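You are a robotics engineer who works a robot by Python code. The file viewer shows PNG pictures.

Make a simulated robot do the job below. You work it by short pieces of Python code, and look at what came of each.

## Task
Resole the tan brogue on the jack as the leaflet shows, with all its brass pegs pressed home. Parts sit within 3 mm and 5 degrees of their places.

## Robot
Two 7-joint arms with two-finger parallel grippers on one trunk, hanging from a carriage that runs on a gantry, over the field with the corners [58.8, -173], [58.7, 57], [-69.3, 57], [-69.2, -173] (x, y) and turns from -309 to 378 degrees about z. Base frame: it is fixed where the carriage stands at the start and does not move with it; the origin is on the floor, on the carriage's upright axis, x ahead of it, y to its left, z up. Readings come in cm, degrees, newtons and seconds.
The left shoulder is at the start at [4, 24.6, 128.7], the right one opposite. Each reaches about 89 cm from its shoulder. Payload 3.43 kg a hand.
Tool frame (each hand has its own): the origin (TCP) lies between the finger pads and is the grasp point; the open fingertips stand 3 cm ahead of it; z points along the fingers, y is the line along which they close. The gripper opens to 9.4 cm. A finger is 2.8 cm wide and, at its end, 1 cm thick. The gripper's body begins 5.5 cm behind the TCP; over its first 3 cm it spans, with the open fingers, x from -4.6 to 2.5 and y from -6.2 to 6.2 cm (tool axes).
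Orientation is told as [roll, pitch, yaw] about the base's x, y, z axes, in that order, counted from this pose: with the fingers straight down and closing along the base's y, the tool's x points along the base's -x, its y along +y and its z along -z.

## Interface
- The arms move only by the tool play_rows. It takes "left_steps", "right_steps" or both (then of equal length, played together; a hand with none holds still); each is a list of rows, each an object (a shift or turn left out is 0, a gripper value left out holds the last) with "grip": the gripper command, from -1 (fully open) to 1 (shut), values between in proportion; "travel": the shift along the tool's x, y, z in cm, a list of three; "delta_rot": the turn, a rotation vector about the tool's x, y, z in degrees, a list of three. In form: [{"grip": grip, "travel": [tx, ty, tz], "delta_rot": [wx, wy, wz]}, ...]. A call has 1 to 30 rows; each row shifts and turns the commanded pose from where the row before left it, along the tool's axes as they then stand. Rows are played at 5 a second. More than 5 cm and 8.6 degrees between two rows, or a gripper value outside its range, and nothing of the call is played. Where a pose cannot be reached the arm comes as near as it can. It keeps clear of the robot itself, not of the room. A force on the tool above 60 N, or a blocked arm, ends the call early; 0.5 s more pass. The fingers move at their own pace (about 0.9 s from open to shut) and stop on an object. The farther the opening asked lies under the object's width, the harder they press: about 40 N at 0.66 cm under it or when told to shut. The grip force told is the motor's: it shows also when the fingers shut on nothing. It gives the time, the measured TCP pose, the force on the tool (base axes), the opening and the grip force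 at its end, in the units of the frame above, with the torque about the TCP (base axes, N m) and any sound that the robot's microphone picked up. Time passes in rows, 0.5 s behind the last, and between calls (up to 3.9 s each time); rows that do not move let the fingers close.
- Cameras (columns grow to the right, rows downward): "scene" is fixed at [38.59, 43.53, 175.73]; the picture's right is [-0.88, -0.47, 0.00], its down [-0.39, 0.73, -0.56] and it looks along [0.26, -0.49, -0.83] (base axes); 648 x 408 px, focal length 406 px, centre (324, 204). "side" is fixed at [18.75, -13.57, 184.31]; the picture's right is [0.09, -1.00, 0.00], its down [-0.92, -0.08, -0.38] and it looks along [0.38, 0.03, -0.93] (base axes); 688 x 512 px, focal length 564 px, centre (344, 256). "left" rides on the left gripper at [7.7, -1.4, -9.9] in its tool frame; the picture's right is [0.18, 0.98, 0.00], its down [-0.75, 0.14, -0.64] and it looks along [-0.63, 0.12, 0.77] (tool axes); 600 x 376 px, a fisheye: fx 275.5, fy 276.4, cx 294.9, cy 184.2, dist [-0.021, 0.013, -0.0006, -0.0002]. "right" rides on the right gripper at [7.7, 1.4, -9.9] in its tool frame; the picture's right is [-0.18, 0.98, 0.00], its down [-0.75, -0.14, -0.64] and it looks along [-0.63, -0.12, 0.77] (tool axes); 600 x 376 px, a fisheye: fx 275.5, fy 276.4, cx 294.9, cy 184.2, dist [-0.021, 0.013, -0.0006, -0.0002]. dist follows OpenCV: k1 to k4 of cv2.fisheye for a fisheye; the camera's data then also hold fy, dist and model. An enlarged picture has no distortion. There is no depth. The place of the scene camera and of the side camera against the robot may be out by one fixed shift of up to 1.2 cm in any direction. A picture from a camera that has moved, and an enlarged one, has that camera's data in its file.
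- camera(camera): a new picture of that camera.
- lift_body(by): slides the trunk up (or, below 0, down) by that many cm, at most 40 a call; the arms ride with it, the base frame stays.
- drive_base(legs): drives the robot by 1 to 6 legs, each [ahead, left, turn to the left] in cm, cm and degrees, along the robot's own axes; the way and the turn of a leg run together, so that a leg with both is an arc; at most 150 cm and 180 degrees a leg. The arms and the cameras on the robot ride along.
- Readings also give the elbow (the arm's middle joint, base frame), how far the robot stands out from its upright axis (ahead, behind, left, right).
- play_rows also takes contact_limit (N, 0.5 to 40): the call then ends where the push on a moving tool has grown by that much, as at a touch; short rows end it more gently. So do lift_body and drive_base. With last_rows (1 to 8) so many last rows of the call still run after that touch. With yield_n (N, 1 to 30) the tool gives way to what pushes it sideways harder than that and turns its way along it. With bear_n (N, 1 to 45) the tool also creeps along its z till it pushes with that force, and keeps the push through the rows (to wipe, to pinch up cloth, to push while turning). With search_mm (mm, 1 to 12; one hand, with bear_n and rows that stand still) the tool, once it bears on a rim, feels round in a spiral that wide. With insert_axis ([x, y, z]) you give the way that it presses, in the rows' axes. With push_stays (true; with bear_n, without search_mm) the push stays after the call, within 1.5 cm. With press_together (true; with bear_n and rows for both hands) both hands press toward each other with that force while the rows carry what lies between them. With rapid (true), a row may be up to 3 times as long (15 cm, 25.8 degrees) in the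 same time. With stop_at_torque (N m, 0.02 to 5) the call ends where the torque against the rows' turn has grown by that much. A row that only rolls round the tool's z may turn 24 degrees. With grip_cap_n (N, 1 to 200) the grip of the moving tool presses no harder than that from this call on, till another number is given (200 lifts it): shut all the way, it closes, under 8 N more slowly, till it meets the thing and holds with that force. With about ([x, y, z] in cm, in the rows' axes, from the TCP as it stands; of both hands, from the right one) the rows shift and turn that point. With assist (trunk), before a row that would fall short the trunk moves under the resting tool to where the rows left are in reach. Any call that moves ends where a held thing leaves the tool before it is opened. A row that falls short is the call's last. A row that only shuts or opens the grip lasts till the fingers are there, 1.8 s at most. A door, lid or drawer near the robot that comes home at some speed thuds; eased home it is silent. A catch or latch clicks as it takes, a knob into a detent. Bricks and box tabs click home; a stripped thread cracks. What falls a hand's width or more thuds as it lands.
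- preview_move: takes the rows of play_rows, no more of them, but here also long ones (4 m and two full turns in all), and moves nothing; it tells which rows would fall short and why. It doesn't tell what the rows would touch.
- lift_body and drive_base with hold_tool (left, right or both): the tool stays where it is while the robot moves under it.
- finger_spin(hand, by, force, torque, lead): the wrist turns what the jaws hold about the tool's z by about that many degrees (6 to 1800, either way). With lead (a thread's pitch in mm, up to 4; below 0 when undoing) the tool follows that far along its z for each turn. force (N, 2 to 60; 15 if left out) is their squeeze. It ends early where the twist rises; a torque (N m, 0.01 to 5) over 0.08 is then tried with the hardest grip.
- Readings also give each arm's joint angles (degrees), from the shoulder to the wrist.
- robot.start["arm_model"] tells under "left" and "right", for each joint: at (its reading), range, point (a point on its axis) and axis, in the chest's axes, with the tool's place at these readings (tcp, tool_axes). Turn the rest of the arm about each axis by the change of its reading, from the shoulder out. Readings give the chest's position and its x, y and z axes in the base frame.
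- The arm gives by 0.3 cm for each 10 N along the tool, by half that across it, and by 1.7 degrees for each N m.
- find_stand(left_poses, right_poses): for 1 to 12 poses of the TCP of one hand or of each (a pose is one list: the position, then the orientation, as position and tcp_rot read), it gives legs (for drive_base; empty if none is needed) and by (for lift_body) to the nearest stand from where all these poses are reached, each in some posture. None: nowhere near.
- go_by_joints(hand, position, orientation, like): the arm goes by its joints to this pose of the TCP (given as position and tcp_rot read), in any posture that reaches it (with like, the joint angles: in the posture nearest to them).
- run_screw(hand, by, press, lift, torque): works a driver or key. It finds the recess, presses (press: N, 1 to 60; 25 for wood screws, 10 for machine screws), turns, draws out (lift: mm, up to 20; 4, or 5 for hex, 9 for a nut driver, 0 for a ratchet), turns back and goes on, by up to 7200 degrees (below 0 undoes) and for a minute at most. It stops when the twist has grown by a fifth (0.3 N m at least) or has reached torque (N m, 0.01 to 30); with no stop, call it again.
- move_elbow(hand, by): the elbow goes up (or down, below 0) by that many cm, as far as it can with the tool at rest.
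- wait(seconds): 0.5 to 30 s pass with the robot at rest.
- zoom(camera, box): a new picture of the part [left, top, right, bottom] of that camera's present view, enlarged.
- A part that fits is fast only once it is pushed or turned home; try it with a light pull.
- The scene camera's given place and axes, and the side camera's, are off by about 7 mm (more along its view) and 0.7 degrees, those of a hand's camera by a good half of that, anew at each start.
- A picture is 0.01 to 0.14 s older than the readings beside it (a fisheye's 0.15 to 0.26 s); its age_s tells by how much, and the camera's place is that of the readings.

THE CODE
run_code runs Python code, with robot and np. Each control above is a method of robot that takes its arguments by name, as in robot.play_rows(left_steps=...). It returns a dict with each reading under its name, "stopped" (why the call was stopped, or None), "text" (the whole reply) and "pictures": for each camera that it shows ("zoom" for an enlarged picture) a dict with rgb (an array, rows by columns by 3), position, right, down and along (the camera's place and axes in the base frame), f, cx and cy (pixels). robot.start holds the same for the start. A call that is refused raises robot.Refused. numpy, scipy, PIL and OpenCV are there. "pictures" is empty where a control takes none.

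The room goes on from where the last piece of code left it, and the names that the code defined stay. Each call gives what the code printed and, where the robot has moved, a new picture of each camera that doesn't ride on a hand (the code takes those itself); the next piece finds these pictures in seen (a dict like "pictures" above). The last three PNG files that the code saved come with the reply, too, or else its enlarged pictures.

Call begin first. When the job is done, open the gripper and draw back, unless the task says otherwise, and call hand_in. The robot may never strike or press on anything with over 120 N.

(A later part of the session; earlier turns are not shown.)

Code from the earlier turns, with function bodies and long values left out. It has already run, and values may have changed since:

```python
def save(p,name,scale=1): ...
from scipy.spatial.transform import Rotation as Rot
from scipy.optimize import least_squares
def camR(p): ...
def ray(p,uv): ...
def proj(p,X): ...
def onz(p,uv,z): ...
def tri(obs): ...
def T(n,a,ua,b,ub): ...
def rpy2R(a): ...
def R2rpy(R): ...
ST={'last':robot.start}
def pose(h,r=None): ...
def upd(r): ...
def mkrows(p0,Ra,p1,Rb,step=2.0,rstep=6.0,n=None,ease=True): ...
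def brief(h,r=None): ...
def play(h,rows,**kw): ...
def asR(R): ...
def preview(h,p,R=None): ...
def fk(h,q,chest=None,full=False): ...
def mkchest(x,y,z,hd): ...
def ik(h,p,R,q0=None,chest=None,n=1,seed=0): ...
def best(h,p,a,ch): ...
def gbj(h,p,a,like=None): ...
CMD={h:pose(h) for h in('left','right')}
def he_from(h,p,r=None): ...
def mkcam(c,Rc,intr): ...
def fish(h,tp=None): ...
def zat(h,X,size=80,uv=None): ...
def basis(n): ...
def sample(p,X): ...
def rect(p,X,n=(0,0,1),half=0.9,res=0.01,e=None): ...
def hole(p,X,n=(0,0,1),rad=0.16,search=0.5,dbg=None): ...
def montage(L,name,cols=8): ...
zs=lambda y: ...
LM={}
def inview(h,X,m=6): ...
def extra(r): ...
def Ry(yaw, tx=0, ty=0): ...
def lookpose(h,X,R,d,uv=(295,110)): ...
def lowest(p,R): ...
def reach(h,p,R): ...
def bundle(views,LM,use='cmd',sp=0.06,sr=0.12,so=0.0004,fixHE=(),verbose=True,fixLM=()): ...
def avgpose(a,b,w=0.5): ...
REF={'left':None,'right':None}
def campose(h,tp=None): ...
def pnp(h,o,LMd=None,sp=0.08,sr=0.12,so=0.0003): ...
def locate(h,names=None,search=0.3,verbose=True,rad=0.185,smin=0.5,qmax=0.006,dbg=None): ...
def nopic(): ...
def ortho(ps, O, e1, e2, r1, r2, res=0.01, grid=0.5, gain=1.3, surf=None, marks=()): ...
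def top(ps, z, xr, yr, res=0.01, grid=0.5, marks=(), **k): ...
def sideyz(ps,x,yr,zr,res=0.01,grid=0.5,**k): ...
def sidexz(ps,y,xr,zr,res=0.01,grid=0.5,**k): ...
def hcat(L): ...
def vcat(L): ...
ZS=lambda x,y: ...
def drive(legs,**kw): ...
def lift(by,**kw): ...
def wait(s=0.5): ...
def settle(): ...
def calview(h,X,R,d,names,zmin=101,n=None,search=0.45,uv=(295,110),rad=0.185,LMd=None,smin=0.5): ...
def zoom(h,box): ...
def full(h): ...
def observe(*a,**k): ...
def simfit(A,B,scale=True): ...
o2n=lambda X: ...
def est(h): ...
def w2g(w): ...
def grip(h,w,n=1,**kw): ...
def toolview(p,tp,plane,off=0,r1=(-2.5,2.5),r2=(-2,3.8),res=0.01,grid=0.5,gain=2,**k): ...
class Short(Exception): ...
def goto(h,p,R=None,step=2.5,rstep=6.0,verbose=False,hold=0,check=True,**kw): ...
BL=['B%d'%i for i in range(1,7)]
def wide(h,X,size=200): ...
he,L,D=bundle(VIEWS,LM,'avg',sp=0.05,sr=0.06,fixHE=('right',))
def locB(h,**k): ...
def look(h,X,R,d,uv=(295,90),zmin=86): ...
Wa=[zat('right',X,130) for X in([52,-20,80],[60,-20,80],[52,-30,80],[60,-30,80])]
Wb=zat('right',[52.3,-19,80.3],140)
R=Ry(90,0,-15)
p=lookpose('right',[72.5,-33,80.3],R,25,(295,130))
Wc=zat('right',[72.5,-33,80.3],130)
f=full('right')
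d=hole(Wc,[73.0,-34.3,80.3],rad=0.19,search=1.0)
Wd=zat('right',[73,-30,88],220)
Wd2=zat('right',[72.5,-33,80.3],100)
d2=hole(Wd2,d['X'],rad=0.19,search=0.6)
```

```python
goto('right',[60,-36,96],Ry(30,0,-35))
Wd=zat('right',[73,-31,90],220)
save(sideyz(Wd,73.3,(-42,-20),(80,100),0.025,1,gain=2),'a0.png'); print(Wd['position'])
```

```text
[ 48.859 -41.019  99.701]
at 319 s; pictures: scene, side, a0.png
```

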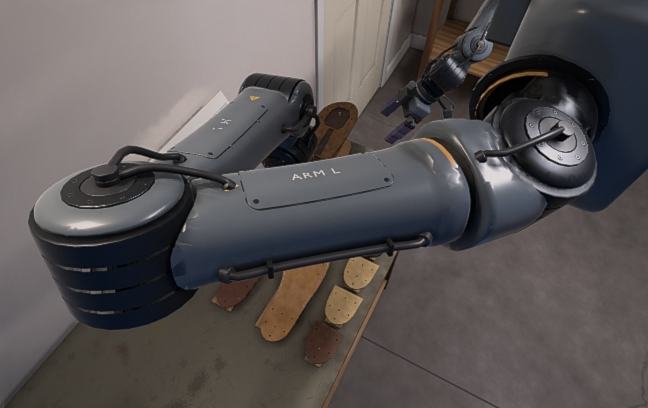

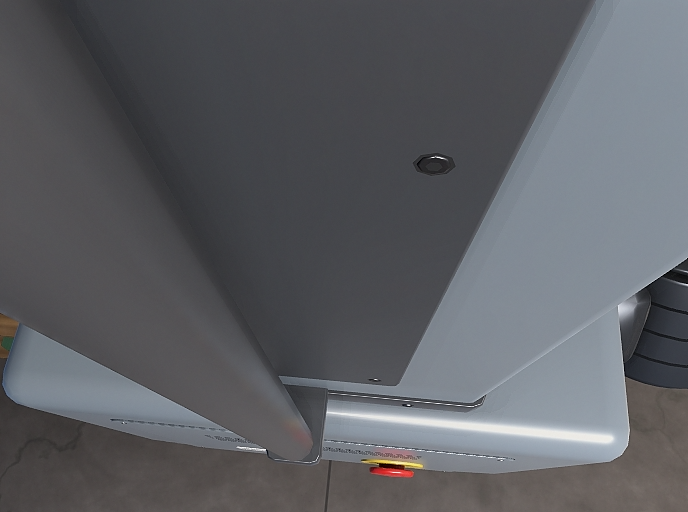

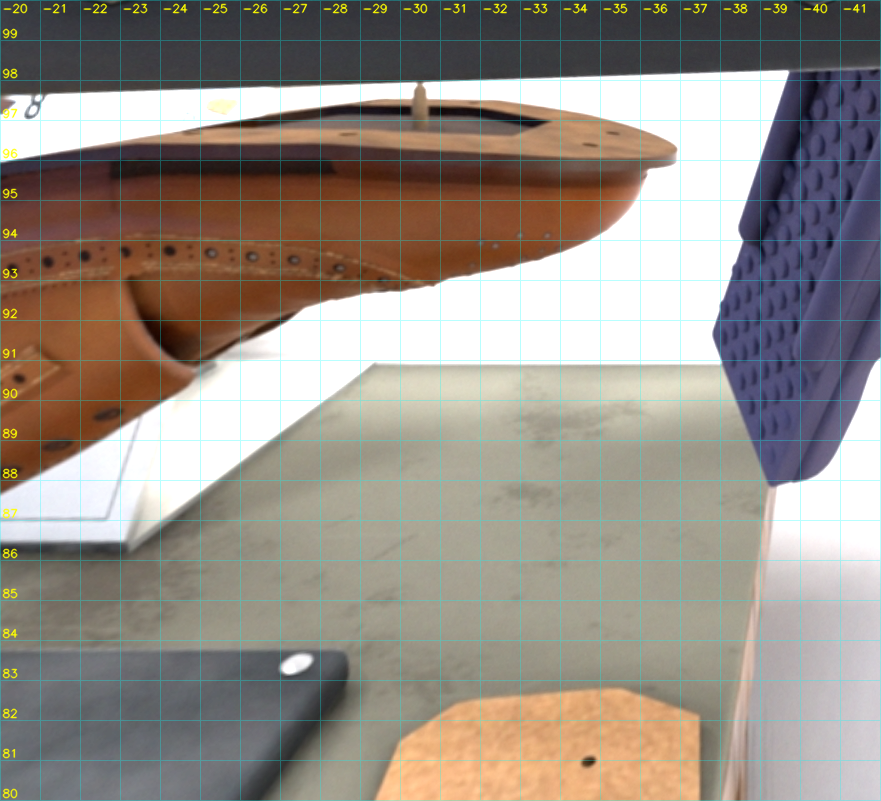

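```python
goto('right',[56,-34,96],Ry(60,0,0)); grip('right',4.6)
goto('right',[49.34,-31.4,88],Ry(90))
def locB(h,more=(),**k): return locate(h,BL+list(more),rad=0.165,smin=0.2,**k)
dbg=[]; o=locB('right',['HC1','HC2'],dbg=dbg); print(list(o))
for d in([0.03,0,0],[0.03,0,0],[0.03,0,0],[-0.05,0,0],[0,0.05,0],[0,0.05,0],[0,-0.05,0],[0,0,-0.05],[0,0,-0.1],[0,0,-1]):
    p0=est('right')[0]; goto('right',CMD['right'][0]+d); o=locB('right',['HC1','HC2'],verbose=False); print(d,(est('right')[0]-p0).round(3),'read-true',(pose('right')[0]-est('right')[0]).round(2))
save(full('right'),'a0.png',1.5)
```

```text
right width 4.59 gf 0.1 F [0.8, 0.4, -0.3]
locate right 2 true-cmd [ 0.244  0.021 -0.003] [ 0.19 -0.37 -0.28] maxerr mrad 0.03
['HC1', 'HC2']
[0.03, 0, 0] [ 0.005 -0.003 -0.003] read-true [0.02 0.11 0.05]
[0.03, 0, 0] [0. 0. 0.] read-true [0.02 0.11 0.05]
[0.03, 0, 0] [-0.004  0.003 -0.021] read-true [0.02 0.11 0.07]
[-0.05, 0, 0] [-0.08  -0.049  0.006] read-true [ 0.11  0.13 -0.01]
[0, 0.05, 0] [-0.051  0.09   0.094] read-true [ 0.08  0.04 -0.01]
[0, 0.05, 0] [0.087 0.049 0.   ] read-true [ 0.14 -0.   -0.04]
[0, -0.05, 0] [-0.019 -0.08   0.005] read-true [0.02 0.03 0.05]
[0, 0, -0.05] [ 0.002 -0.    -0.1  ] read-true [ 0.09 -0.02  0.1 ]
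[0, 0, -0.1] [-0.021  0.087 -0.188] read-true [ 0.12  0.04 -0.03]
[0, 0, -1] [-0.021 -0.125 -0.863] read-true [ 0.08 -0.01  0.09]
at 337 s; pictures: scene, side, a0.png
```

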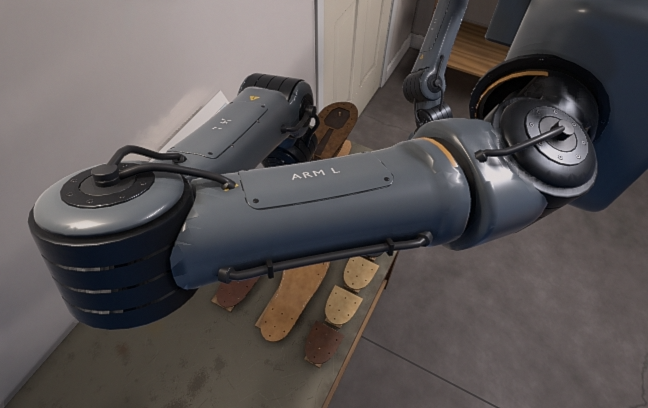

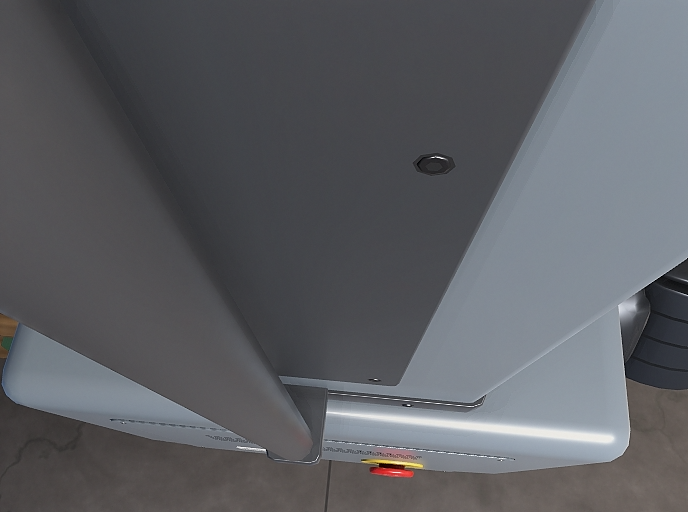

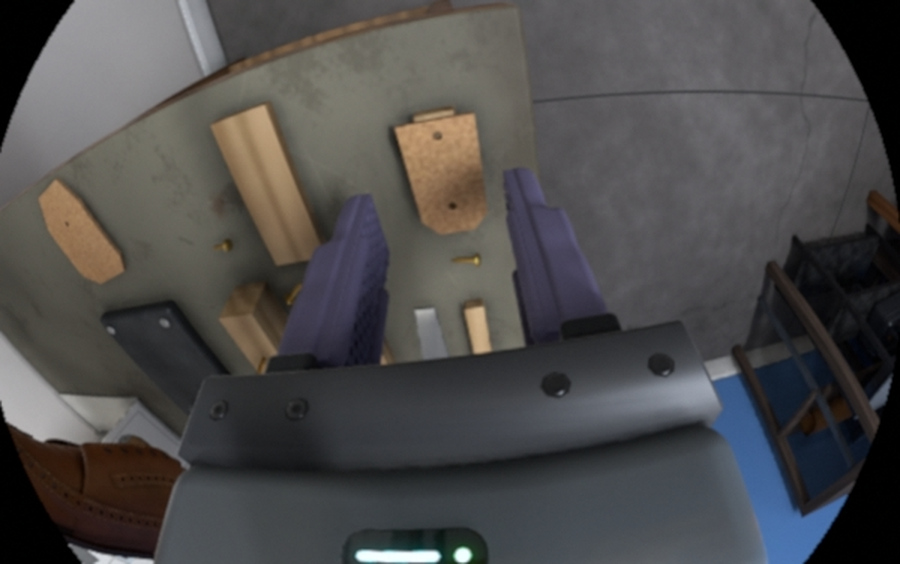

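```python
def rotv(Ra,Rb): return np.degrees(Rot.from_matrix(Ra@Rb.T).as_rotvec())
def servo(h,p,R,loc=None,tol=(0.05,0.05,0.08),rtol=0.3,n=6,gain=0.9,verbose=True):
    p=np.array(p,float); R=asR(R); tol=np.broadcast_to(tol,3)
    for i in range(n+1):
        settle()
        if loc: loc()
        t,Rt=est(h) if loc else pose(h); e=p-t; er=rotv(R,Rt)
        if (np.abs(e)<=tol).all() and np.abs(er).max()<=rtol or i==n: break
        g=gain if np.linalg.norm(e)<0.4 else 1
        dR=Rot.from_rotvec(np.radians(er*g)).as_matrix() if np.abs(er).max()>rtol*0.6 else np.eye(3)
        goto(h,CMD[h][0]+g*e,dR@CMD[h][1],step=1.0)
    if verbose: print('servo',i,'err',e.round(3),er.round(2))
    return e,er
def totool(h,X): t,R=est(h); return (np.array(X)-t)@R
def toworld(h,x): t,R=est(h); return np.array(x)@R.T+t
locHC=lambda:locB('right',['HC1','HC2'],verbose=False)
c=(LM['HC1']+LM['HC2'])/2
servo('right',[c[0],c[1]+0.1,84.6],Ry(90),locHC,tol=0.1)
goto('right',CMD['right'][0]+[0,0,-0.9],step=0.5,contact_limit=5)
servo('right',[c[0],c[1]+0.1,83.70],Ry(90),locHC,tol=(0.06,0.15,0.06))
print('holes in tool',totool('right',[LM['HC1'],LM['HC2']]))
grip('right',0,n=1,grip_cap_n=12); settle(); brief('right')
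z=zat('right',c,130); save(z,'a0.png',1.3)
```

```text
servo 1 err [ 0.016 -0.085  0.025] [ 0.01 -0.02 -0.16]
servo 0 err [ 0.047 -0.08  -0.001] [ 0.06 -0.09 -0.18]
holes in tool [[-1.527 -0.052  2.62 ]
 [ 1.882 -0.05   2.618]]
right width 3.05 gf 10.1 F [-1.0, -0.7, 0.4]
right pos [49.5, -31.31, 83.76] rot [0.0, 0.0, 90.1] F [0.9, -0.5, -0.4] T [-0.01, -0.02, 0.0] w 3.05 gf 10.1 q [53.0, 41.1, -124.6, 110.0, -36.8, -43.8, 55.5] stop None
at 343 s; pictures: scene, side, a0.png
```

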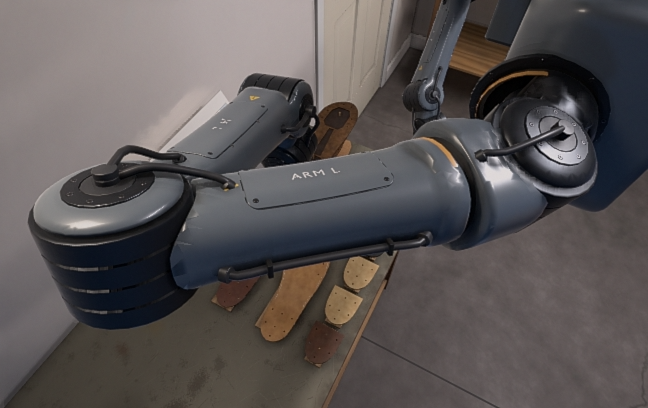

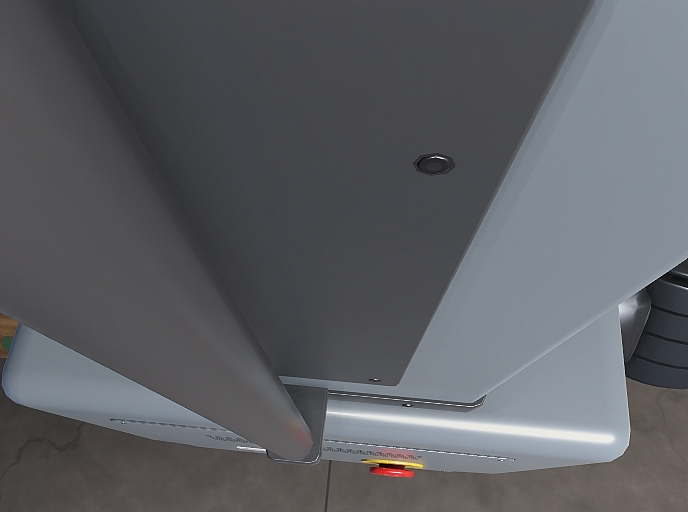

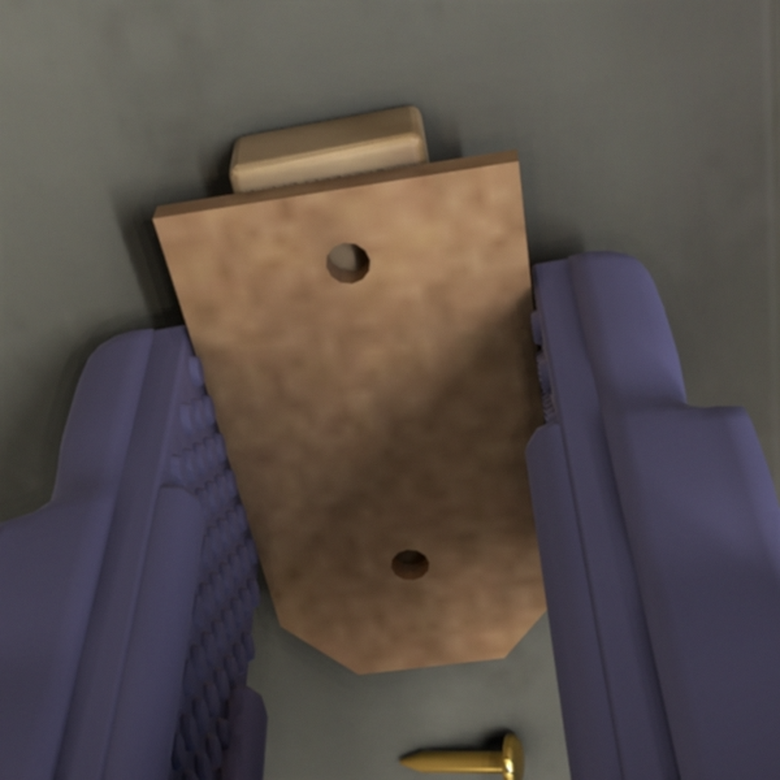

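```python
def held(h,pts,n=(0,0,-1),rad=0.19,search=0.35,dbg=None,size=90,qmax=0.008,smin=0.1):
    # pts: name -> guess in tool frame; gives name -> (point on the plane through the guess, ray dir in tool frame)
    settle(); t,R=est(h); Ld={k:t+R@np.array(v) for k,v in pts.items()}
    o=observe(h,list(pts),n=R@np.array(n,float),rad=rad,search=search,dbg=dbg,size=size,LMd=Ld)
    return {k:dict(x=(v['X']-t)@R,dc=v['dc'],r=v['r'],q=v['q']) for k,v in o.items() if v['q']<qmax and v['s']>smin}
goto('right',CMD['right'][0]+[0,0,2],step=0.7)
G={'P1':[-1.53,0,2.62],'P2':[1.88,0,2.62]}
hh=held('right',G); print({k:(v['x'],round(v['r'],3)) for k,v in hh.items()},np.linalg.norm(hh['P1']['x']-hh['P2']['x']))
goto('right',[52,-31,104]); goto('right',[73.28,-13.3,103.0])
hh=held('right',G); print({k:(v['x'],round(v['r'],3)) for k,v in hh.items()},np.linalg.norm(hh['P1']['x']-hh['P2']['x']))
o=locate('right'); print(list(o))
save(zat('right',toworld('right',[0,0,4]),200),'a0.png',1.5)
```

```text
{'P1': (array([-1.555, -0.039,  2.62 ]), np.float64(0.194)), 'P2': (array([ 1.848, -0.007,  2.62 ]), np.float64(0.193))} 3.4026188950604315
{'P1': (array([-1.556, -0.04 ,  2.62 ]), np.float64(0.192)), 'P2': (array([ 1.85 , -0.009,  2.62 ]), np.float64(0.195))} 3.405785734910001
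locate right 2 true-cmd [0.057 0.05  0.244] [ 0.17 -0.19 -0.15] maxerr mrad 0.09
['H2f', 'H2n']
at 351 s; pictures: scene, side, a0.png
```

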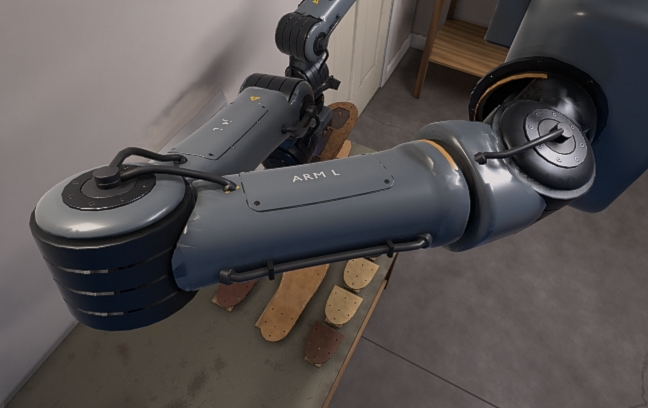

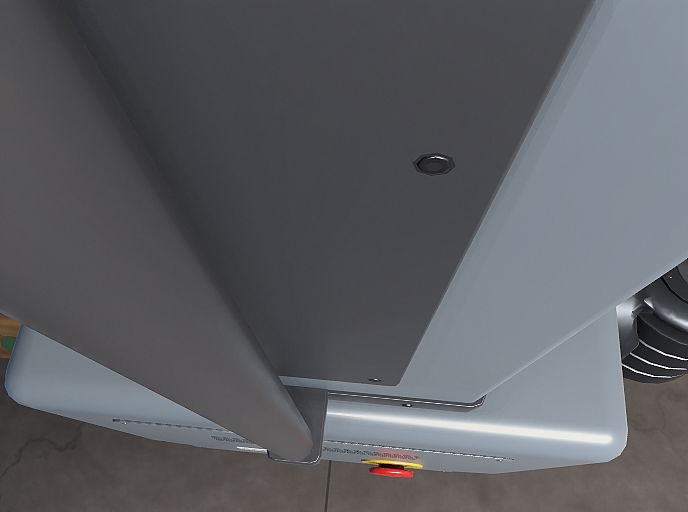

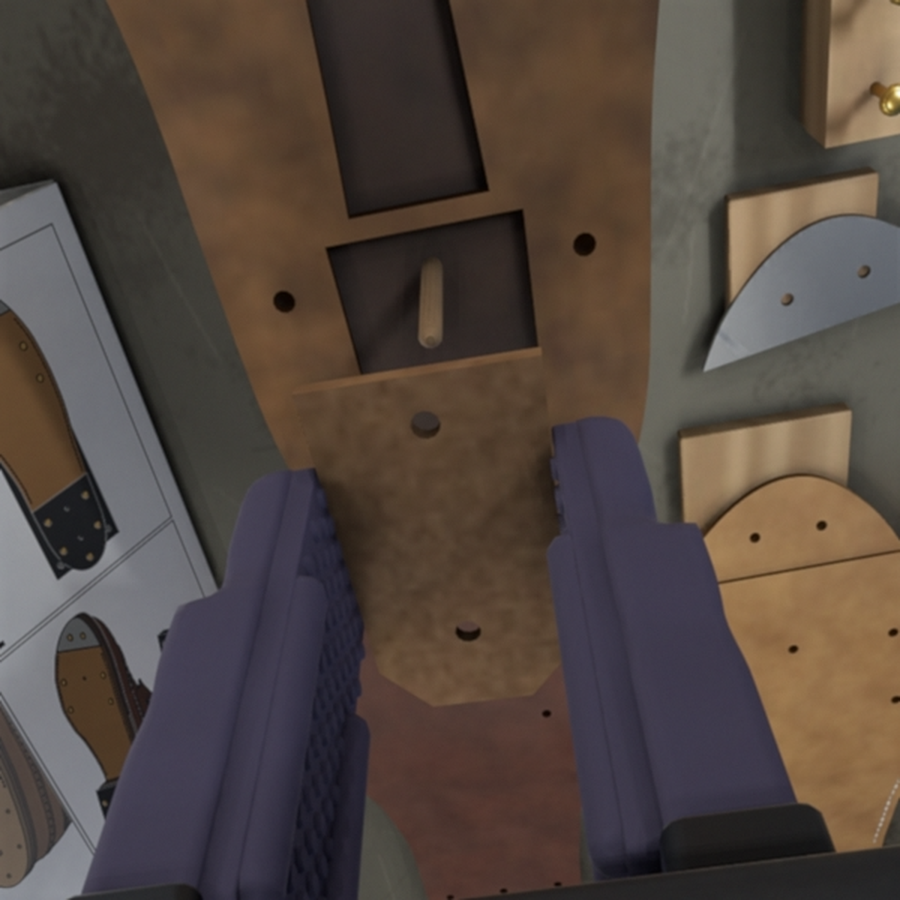

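```python
def pnp(h,o,LMd=None,sp=0.07,sr=0.05,so=0.0002):
    LMd=LMd or LM; REF[h]=None; t0=est(h)[0]; R0_=pose(h)[1]; ks=list(o); P=np.array([LMd[k] for k in ks]); Dc=np.array([o[k]['dc'] for k in ks])
    def tp(x): return t0+x[:3],Rot.from_rotvec(x[3:]).as_matrix()@R0_
    def f(x):
        c,Rc=campose(h,tp(x)); Q=(P-c)@Rc; Q/=np.linalg.norm(Q,axis=1,keepdims=True)
        return np.r_[(Q-Dc).ravel()/so,x[:3]/sp,np.degrees(x[3:])/sr]
    s=least_squares(f,np.zeros(6),loss='soft_l1',f_scale=2,x_scale=[1,1,1,.05,.05,.05])
    e=np.linalg.norm(s.fun[:-6].reshape(-1,3),axis=1)*so*1e3
    REF[h]=(ST['last'],tp(s.x)); return s.x,e
def fitpose(A,B,na=None,nb=None,w=30):
    # pose (t,R) with R@A+t=B
    A=np.array(A,float);B=np.array(B,float); a=A.mean(0);b=B.mean(0); H=(B-b).T@(A-a)
    if na is not None: H=H+w*np.outer(np.array(nb)/np.linalg.norm(nb),np.array(na)/np.linalg.norm(na))
    U,S,Vt=np.linalg.svd(H); R=U@np.diag([1,1,np.sign(np.linalg.det(U@Vt))])@Vt; return b-R@a,R
A=[hh['P1']['x'],hh['P2']['x']]
B=[[73.276,-11.792,95.028],[73.276,-15.187,95.11]]
tT,RT=fitpose(A,B,[0,0,-1],[0,0.024,1]); print(tT,R2rpy(RT))
locH=lambda:locate('right',['H2f','H2n','H1f','H1n'],verbose=False)
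up=98.02+0.3+0.22-95.03
goto('right',tT+[0,0,up+0.6],RT,step=0.8)
for i in range(7):
    e,er=servo('right',tT+[0,0,up],RT,locH,n=0,verbose=False); print(i,e.round(3),er.round(2),'read-true',(pose('right')[0]-est('right')[0]).round(2))
    if np.abs(e[:2]).max()<0.03 and abs(e[2])<0.1 and np.abs(er).max()<0.3: break
    goto('right',CMD['right'][0]+0.9*e,Rot.from_rotvec(np.radians(er*0.8)).as_matrix()@CMD['right'][1],step=0.5)
save(zat('right',toworld('right',[0,0,3]),110),'a0.png',1.3)
```

```text
[ 73.25  -13.28   97.685] [ 0.012  1.376 90.513]
0 [-0.12   0.12  -0.718] [-0.28  0.11  0.51] read-true [-0.04 -0.1   0.05]
1 [ 0.13  -0.033 -0.081] [ 0.02  0.39 -0.01] read-true [0.   0.02 0.02]
2 [-0.024 -0.034  0.058] [ 0.02 -0.3  -0.03] read-true [-0.02 -0.09  0.03]
3 [-0.073 -0.065  0.011] [-0.18  0.1  -0.05] read-true [ 0.05 -0.07 -0.02]
4 [-0.011 -0.037  0.036] [ 0.32 -0.08  0.01] read-true [ 0.04 -0.02  0.  ]
5 [-0.015 -0.031 -0.067] [ 0.33 -0.08  0.  ] read-true [0.06 0.05 0.02]
6 [-0.007  0.02  -0.068] [-0.48  0.11  0.  ] read-true [0.06 0.06 0.01]
at 362 s; pictures: scene, side, a0.png
```

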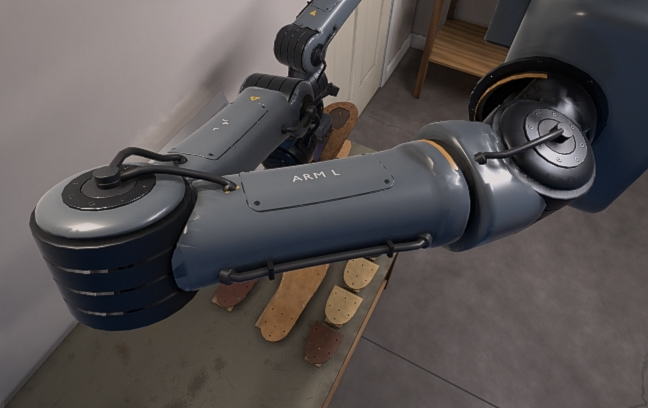

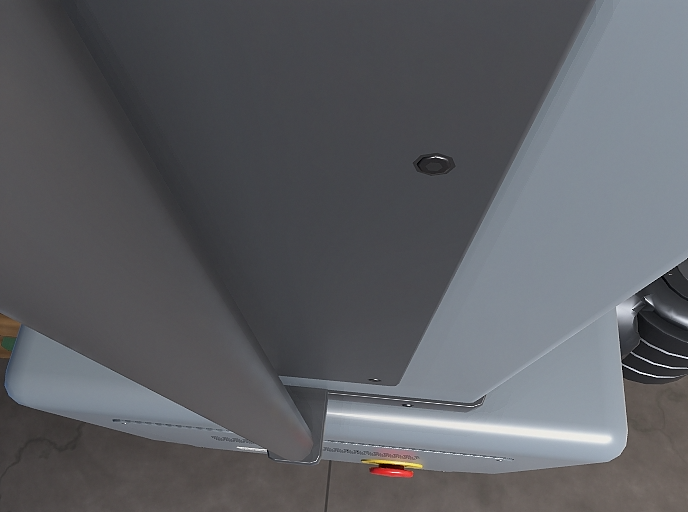

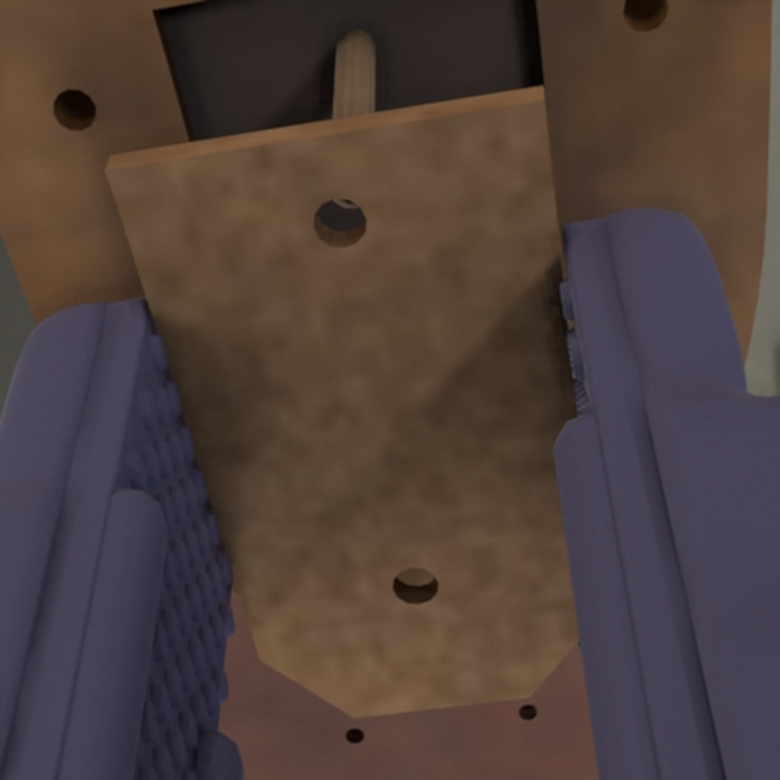

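```python
def F(h): return np.array(ST['last'][h+'_wrist_force'])
def down(h,d,step=0.1,lim=4,axis=(0,0,-1)):
    p0,R=CMD[h]; n=max(1,int(np.ceil(abs(d)/step))); v=np.array(axis,float)*d
    rows=mkrows(p0,R,p0+v,R,n=n,ease=False)
    r=play(h,rows,contact_limit=lim)
    if r.get('stopped') or 'out of reach' in r['text']: CMD[h]=pose(h); return False
    CMD[h]=(p0+v,R); return True
for i in range(4):
    ok=down('right',0.25); settle(); locH(); hh2=held('right',G)
    Xs={k:toworld('right',v['x']).round(3) for k,v in hh2.items()}
    print(ok,F('right'),'tool',toworld('right',A[0]).round(3),toworld('right',A[1]).round(3),{k:(v['x']-hh[k]['x']).round(3) for k,v in hh2.items()})
    if not ok: break
save(zat('right',toworld('right',[0,0,3]),110),'a0.png',1.3)
```

```text
True [ 1.1 -0.2 -0.3] tool [ 73.345 -11.865  98.355] [ 73.348 -15.27   98.45 ] {'P1': array([-0.   ,  0.003, -0.   ]), 'P2': array([-0.001, -0.001,  0.   ])}
True [-0.6  0.5  0.4] tool [ 73.375 -11.827  98.105] [ 73.377 -15.232  98.2  ] {'P1': array([-0.039,  0.006,  0.   ]), 'P2': array([ 0.009, -0.002, -0.   ])}
  >> ["stopped in row 3 (right hand): the force on the tool changed by as much as was asked; the commanded pose now lies on the row's line, as far along as the tool got"]
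False [-0.1 -0.8  0.5] tool [ 73.353 -11.823  98.075] [ 73.354 -15.228  98.17 ] {'P1': array([-0.056,  0.004, -0.   ]), 'P2': array([ 0.012, -0.002,  0.   ])}
at 368 s; pictures: scene, side, a0.png
```

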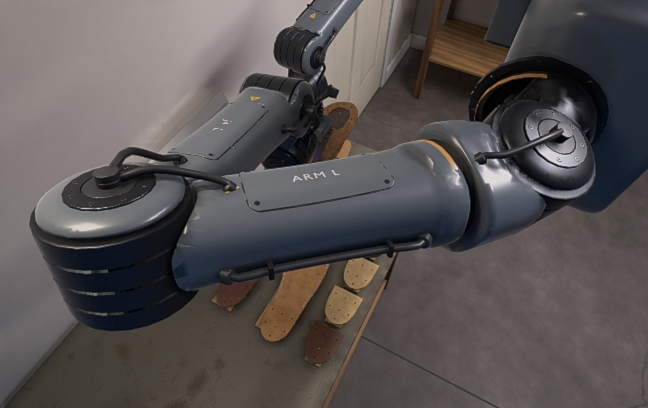

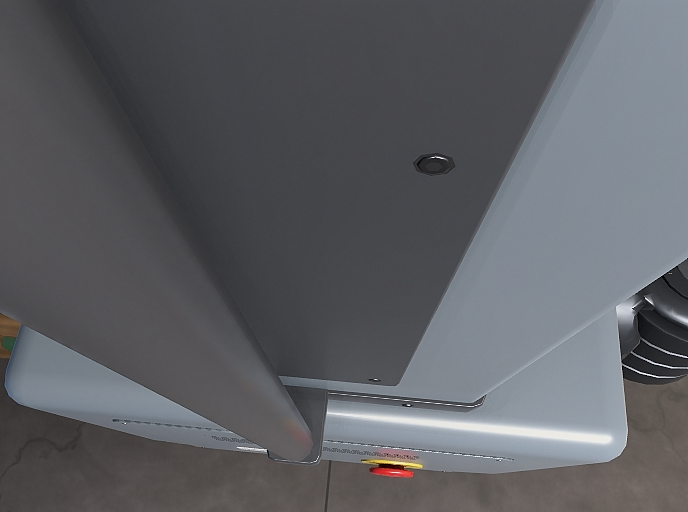

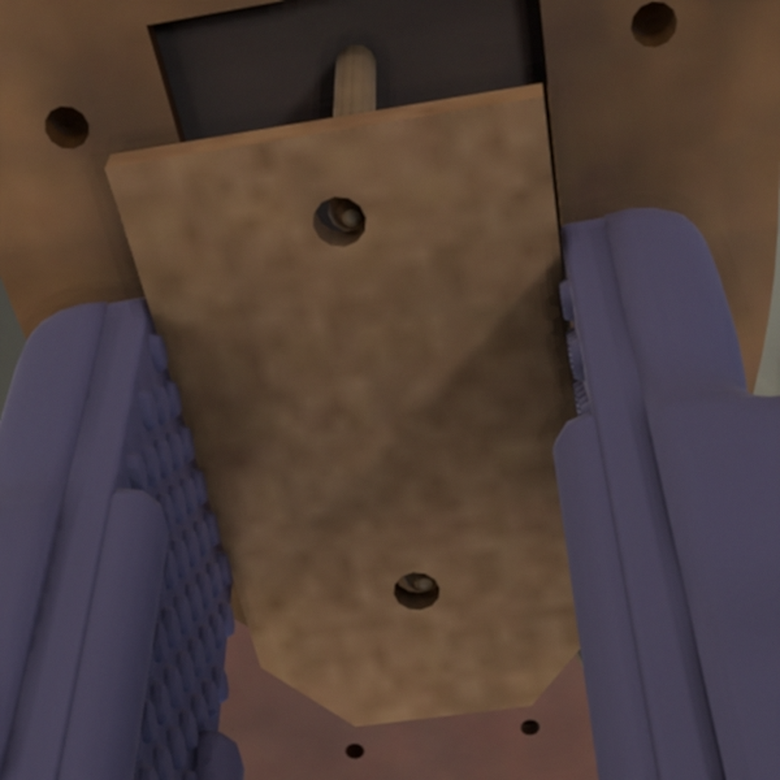

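```python
def move(h,v,step=0.1,lim=4,R=None,quiet=True):
    p0,Ra=CMD[h]; v=np.array(v,float); d=np.linalg.norm(v); Rb=Ra if R is None else R
    n=max(1,int(np.ceil(d/step)),int(np.ceil(np.degrees(Rot.from_matrix(Ra.T@Rb).magnitude())/2))); rows=mkrows(p0,Ra,p0+v,Rb,n=min(n,30),ease=False)
    m0=pose(h)[0]
    r=upd(robot.play_rows(**{h+'_steps':rows},**({'contact_limit':lim} if lim else {})))
    e=[x for x in extra(r) if not(quiet and 'changed by as much' in x)]
    if e: print('  >>',e)
    if 'out of reach' in r['text']: CMD[h]=pose(h); return False
    if r.get('stopped'):
        if 'changed by as much' in r['text']:
            s=np.clip((pose(h)[0]-p0)@v/max(d*d,1e-9),-1,1) if d>0.15 else 0.5; CMD[h]=(p0+s*v,avgpose((p0,Ra),(p0,Rb),np.clip(s,0,1))[1])
        else: CMD[h]=pose(h)
        return False
    CMD[h]=(p0+v,Rb); return True
def descend(h,cp,W,Rw,loc,z_end,dz=0.25,lim=4,gain=0.8,nmax=25,stops=1,verbose=True,rgain=0.5):
    # lower the tool point cp along the upright through W (x,y) till it is at z_end
    ns=0
    for i in range(nmax):
        settle(); loc(); X=toworld(h,cp); e=np.r_[np.array(W[:2])-X[:2],0]; er=rotv(Rw,est(h)[1])
        if verbose: print(' z %.2f'%X[2],'exy',e[:2].round(3),'er',er.round(1),'F',F(h))
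        if X[2]<=z_end+0.04 or ns>=stops: break
        d=min(dz(X[2]) if callable(dz) else dz,X[2]-z_end)
        Rn=Rot.from_rotvec(np.radians(er*rgain*(np.abs(er)>[0.5,0.5,0.15]))).as_matrix()@CMD[h][1]
        v=gain*e+[0,0,-d]+(CMD[h][1]-Rn)@np.array(cp)
        if not move(h,v,step=0.12 if d<0.5 else 0.25,lim=lim,R=Rn): ns+=1; print(' contact')
    return X,ns
cp=(A[0]+A[1])/2; Wp=(np.array(B[0])+B[1])/2
move('right',[-0.08,0.03,0.03],lim=None)
descend('right',cp,Wp,RT,locH,97.3,dz=0.2,lim=5,stops=2)
hh2=held('right',G); print({k:(v['x']-hh[k]['x']).round(3) for k,v in hh2.items()})
save(zat('right',toworld('right',[0,0,3]),110),'a0.png',1.3)
```

```text
z 98.16 exy [-0.051 -0.002] er [ 0.2 -0.1 -0.1] F [-0.5 -0.2 -0.2]
 z 98.00 exy [-0.018 -0.039] er [ 0.2 -0.1 -0.1] F [0. 0. 0.]
 z 97.85 exy [-0.003 -0.   ] er [ 0.1 -0.  -0. ] F [1.4 2.2 0.3]
 z 97.62 exy [-0.003 -0.002] er [ 0.1 -0.  -0. ] F [1.1 3.1 0.4]
 z 97.48 exy [-0.002 -0.01 ] er [ 0.1  0.  -0. ] F [1.1 3.2 1.9]
 z 97.17 exy [-0.012  0.001] er [ 0.1 -0.1 -0. ] F [ 0.2 -0.4  0.2]
{}
at 377 s; pictures: scene, side, a0.png
```

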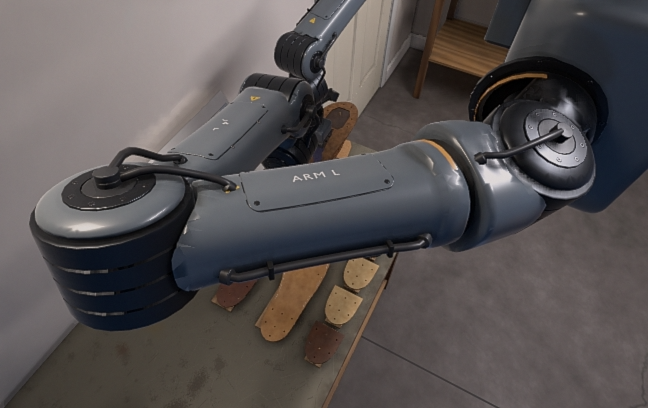

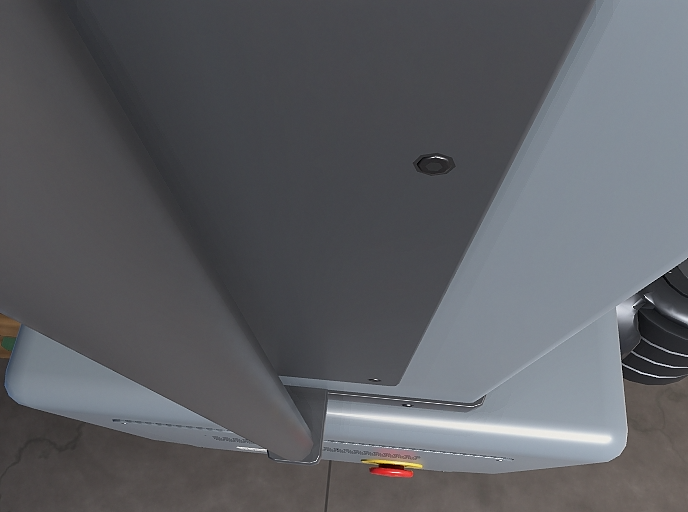

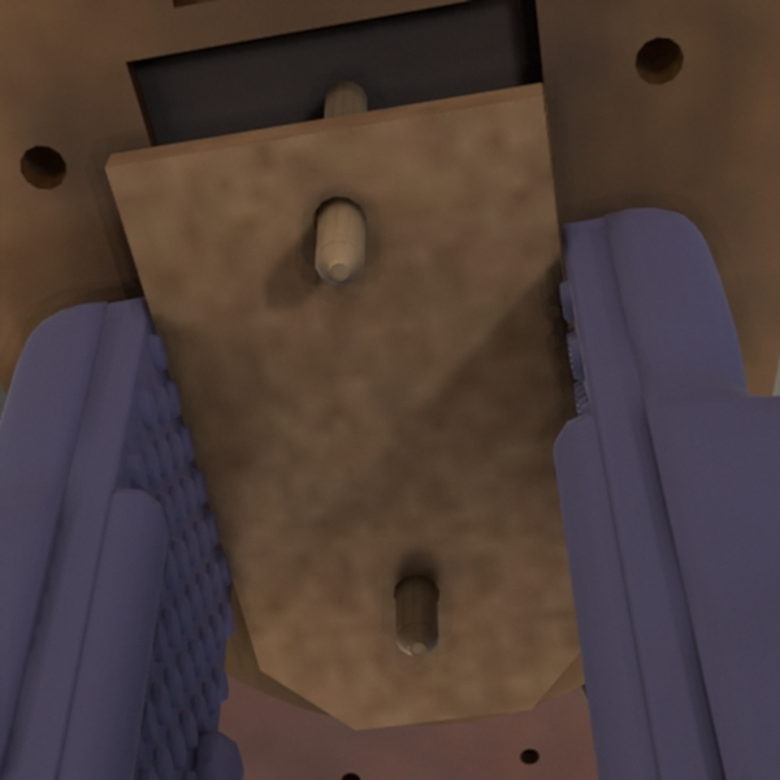

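```python
X,ns=descend('right',cp,Wp,RT,locH,95.1,dz=lambda z:0.5 if z>96 else 0.2,lim=6,stops=1,gain=0.5)
print('TCP',est('right')[0])
save(zat('right',toworld('right',[0,0,3]),130),'a0.png',1.3)
```

```text
z 97.17 exy [-0.012  0.001] er [ 0.1 -0.1 -0. ] F [ 0.2 -0.4  0.2]
 z 96.69 exy [-0.008 -0.01 ] er [ 0.1 -0.1 -0.1] F [ 0.6  0.3 -0.9]
 z 96.23 exy [ 0.001 -0.002] er [0.1 0.1 0. ] F [ 2.   0.8 -0.4]
 z 95.54 exy [-0.004 -0.003] er [ 0.2 -0.1 -0. ] F [0.3 0.4 0.7]
 z 95.40 exy [-0.021 -0.003] er [ 0.1 -0.2 -0.1] F [-0.8  1.9  0.5]
 z 95.39 exy [-0.018 -0.004] er [ 0.  -0.1 -0.1] F [-0.3  2.5  1.9]
 contact
 z 95.40 exy [-0.022 -0.003] er [-0.2  0.   0. ] F [0.1 2.7 0.9]
TCP [ 73.271 -13.285  98.019]
at 387 s; pictures: scene, side, a0.png
```

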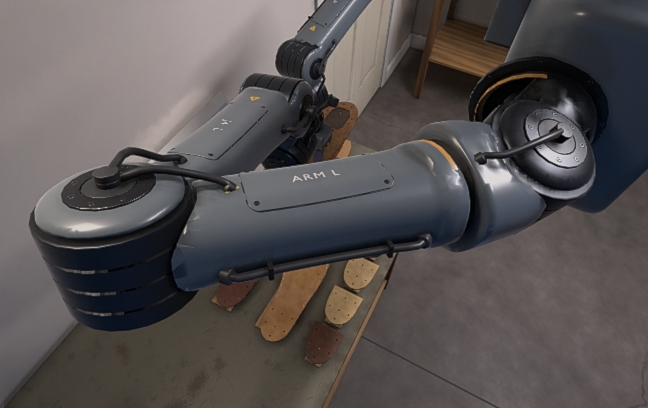

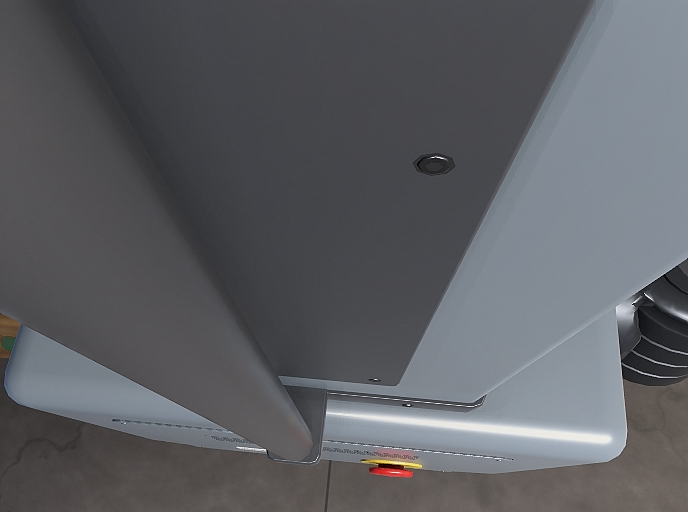

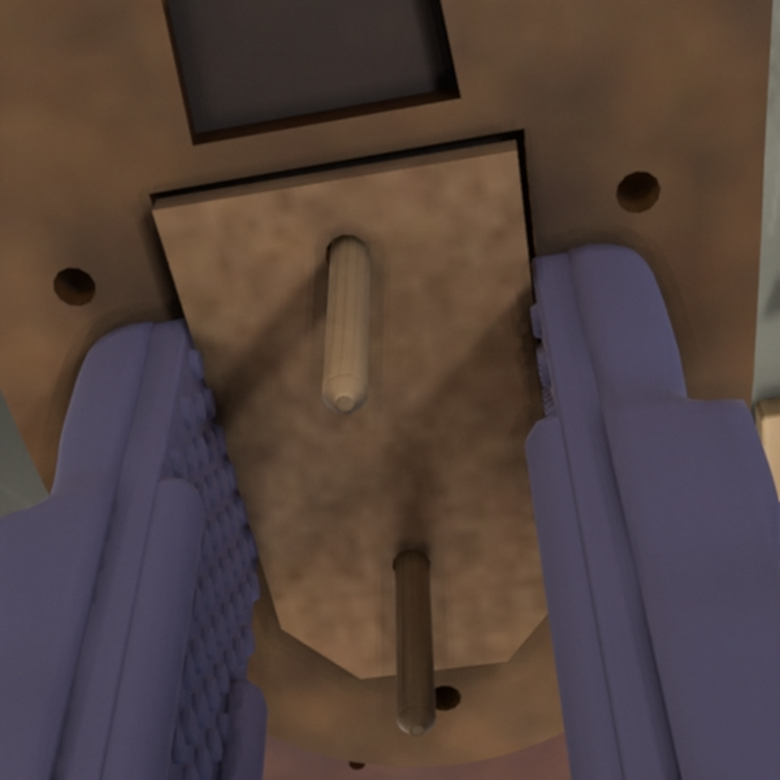

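```python
TIP=2.95
grip('right',3.9,n=2); move('right',[0,0,0.8],lim=None,step=0.4); settle(); locH()
a0=zat('right',[73.27,-13.5,95],130)
grip('right',0.9,n=2)
for i in range(5):
    if not move('right',[0,0,-0.3],lim=8,step=0.1): break
settle(); locH(); print(est('right')[0],F('right'))
move('right',[0,0,1.0],lim=None,step=0.5); grip('right',5); goto('right',CMD['right'][0]+[0,-2,3]); locH()
a1=zat('right',[73.27,-14,95],110)
save(hcat([a0['rgb'],a1['rgb']]),'a0.png',1.2)
```

```text
right width 3.86 gf 0.1 F [0.0, 0.0, 0.5]
right width 1.42 gf 0.0 F [0.6, -0.3, 0.4]
[ 73.259 -13.392  98.027] [-0.5 -0.3 -0.6]
right width 5.04 gf 0.1 F [0.1, 0.3, -0.2]
at 403 s; pictures: scene, side, a0.png
```

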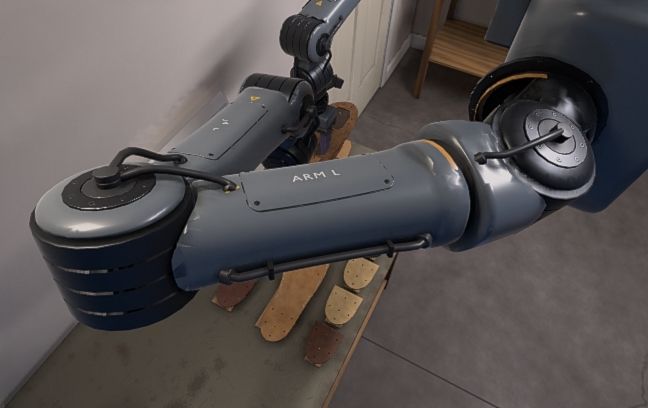

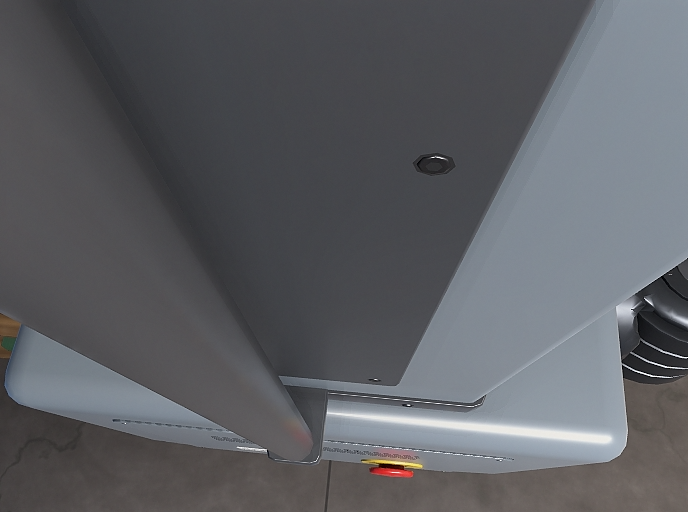

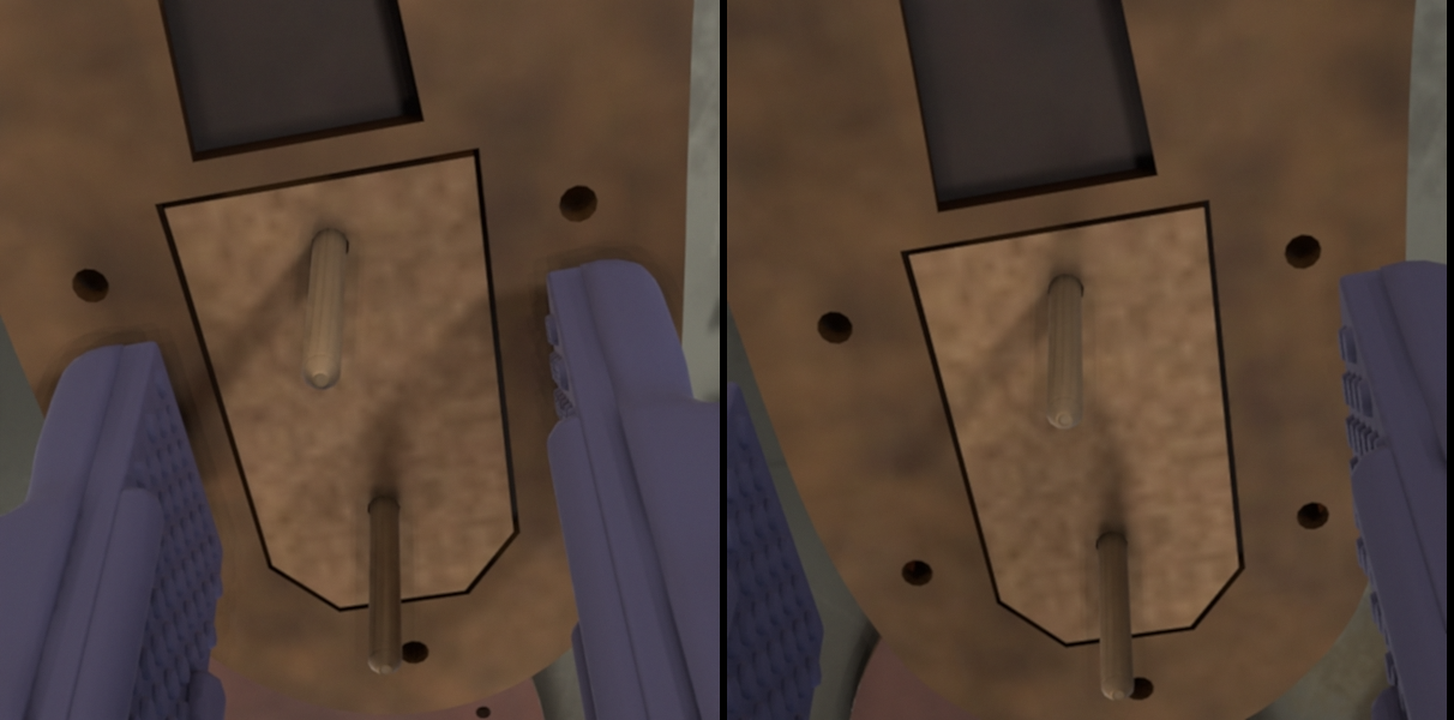

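```python
goto('right',CMD['right'][0]+[0,0,2]); goto('right',[54,-19.6,104],Ry(86.85)); grip('right',2.45,n=2,grip_cap_n=200)
goto('right',[52.33,-19.65,86.0]); lB=lambda:locB('right',verbose=False)
servo('right',[52.33,-19.65,85.0],Ry(86.85),lB,tol=(0.06,0.15,0.2))
o=locB('right'); print(list(o))
z=zat('right',[52.3,-19.3,80.2],170)
fing=[toworld('right',[x,y,TIP])[:2] for x in(-1.45,1.45) for y in(-2.3,-1.22,1.22,2.3)]
save(top(z,80.2,(48,57),(-26,-13),0.0125,1,marks=fing),'a0.png')
```

```text
right width 2.44 gf 0.0 F [-0.3, 0.9, 0.7]
  !! off target [ 0.39  -0.204 -0.124] 0.5
servo 4 err [-0.033  0.071 -0.064] [ 0.03  0.1  -0.19]
locate right 3 true-cmd [ 0.017 -0.199 -0.15 ] [ 0.15 -0.27  0.39] maxerr mrad 0.17
['B4', 'B5', 'B6']
at 415 s; pictures: scene, side, a0.png
```

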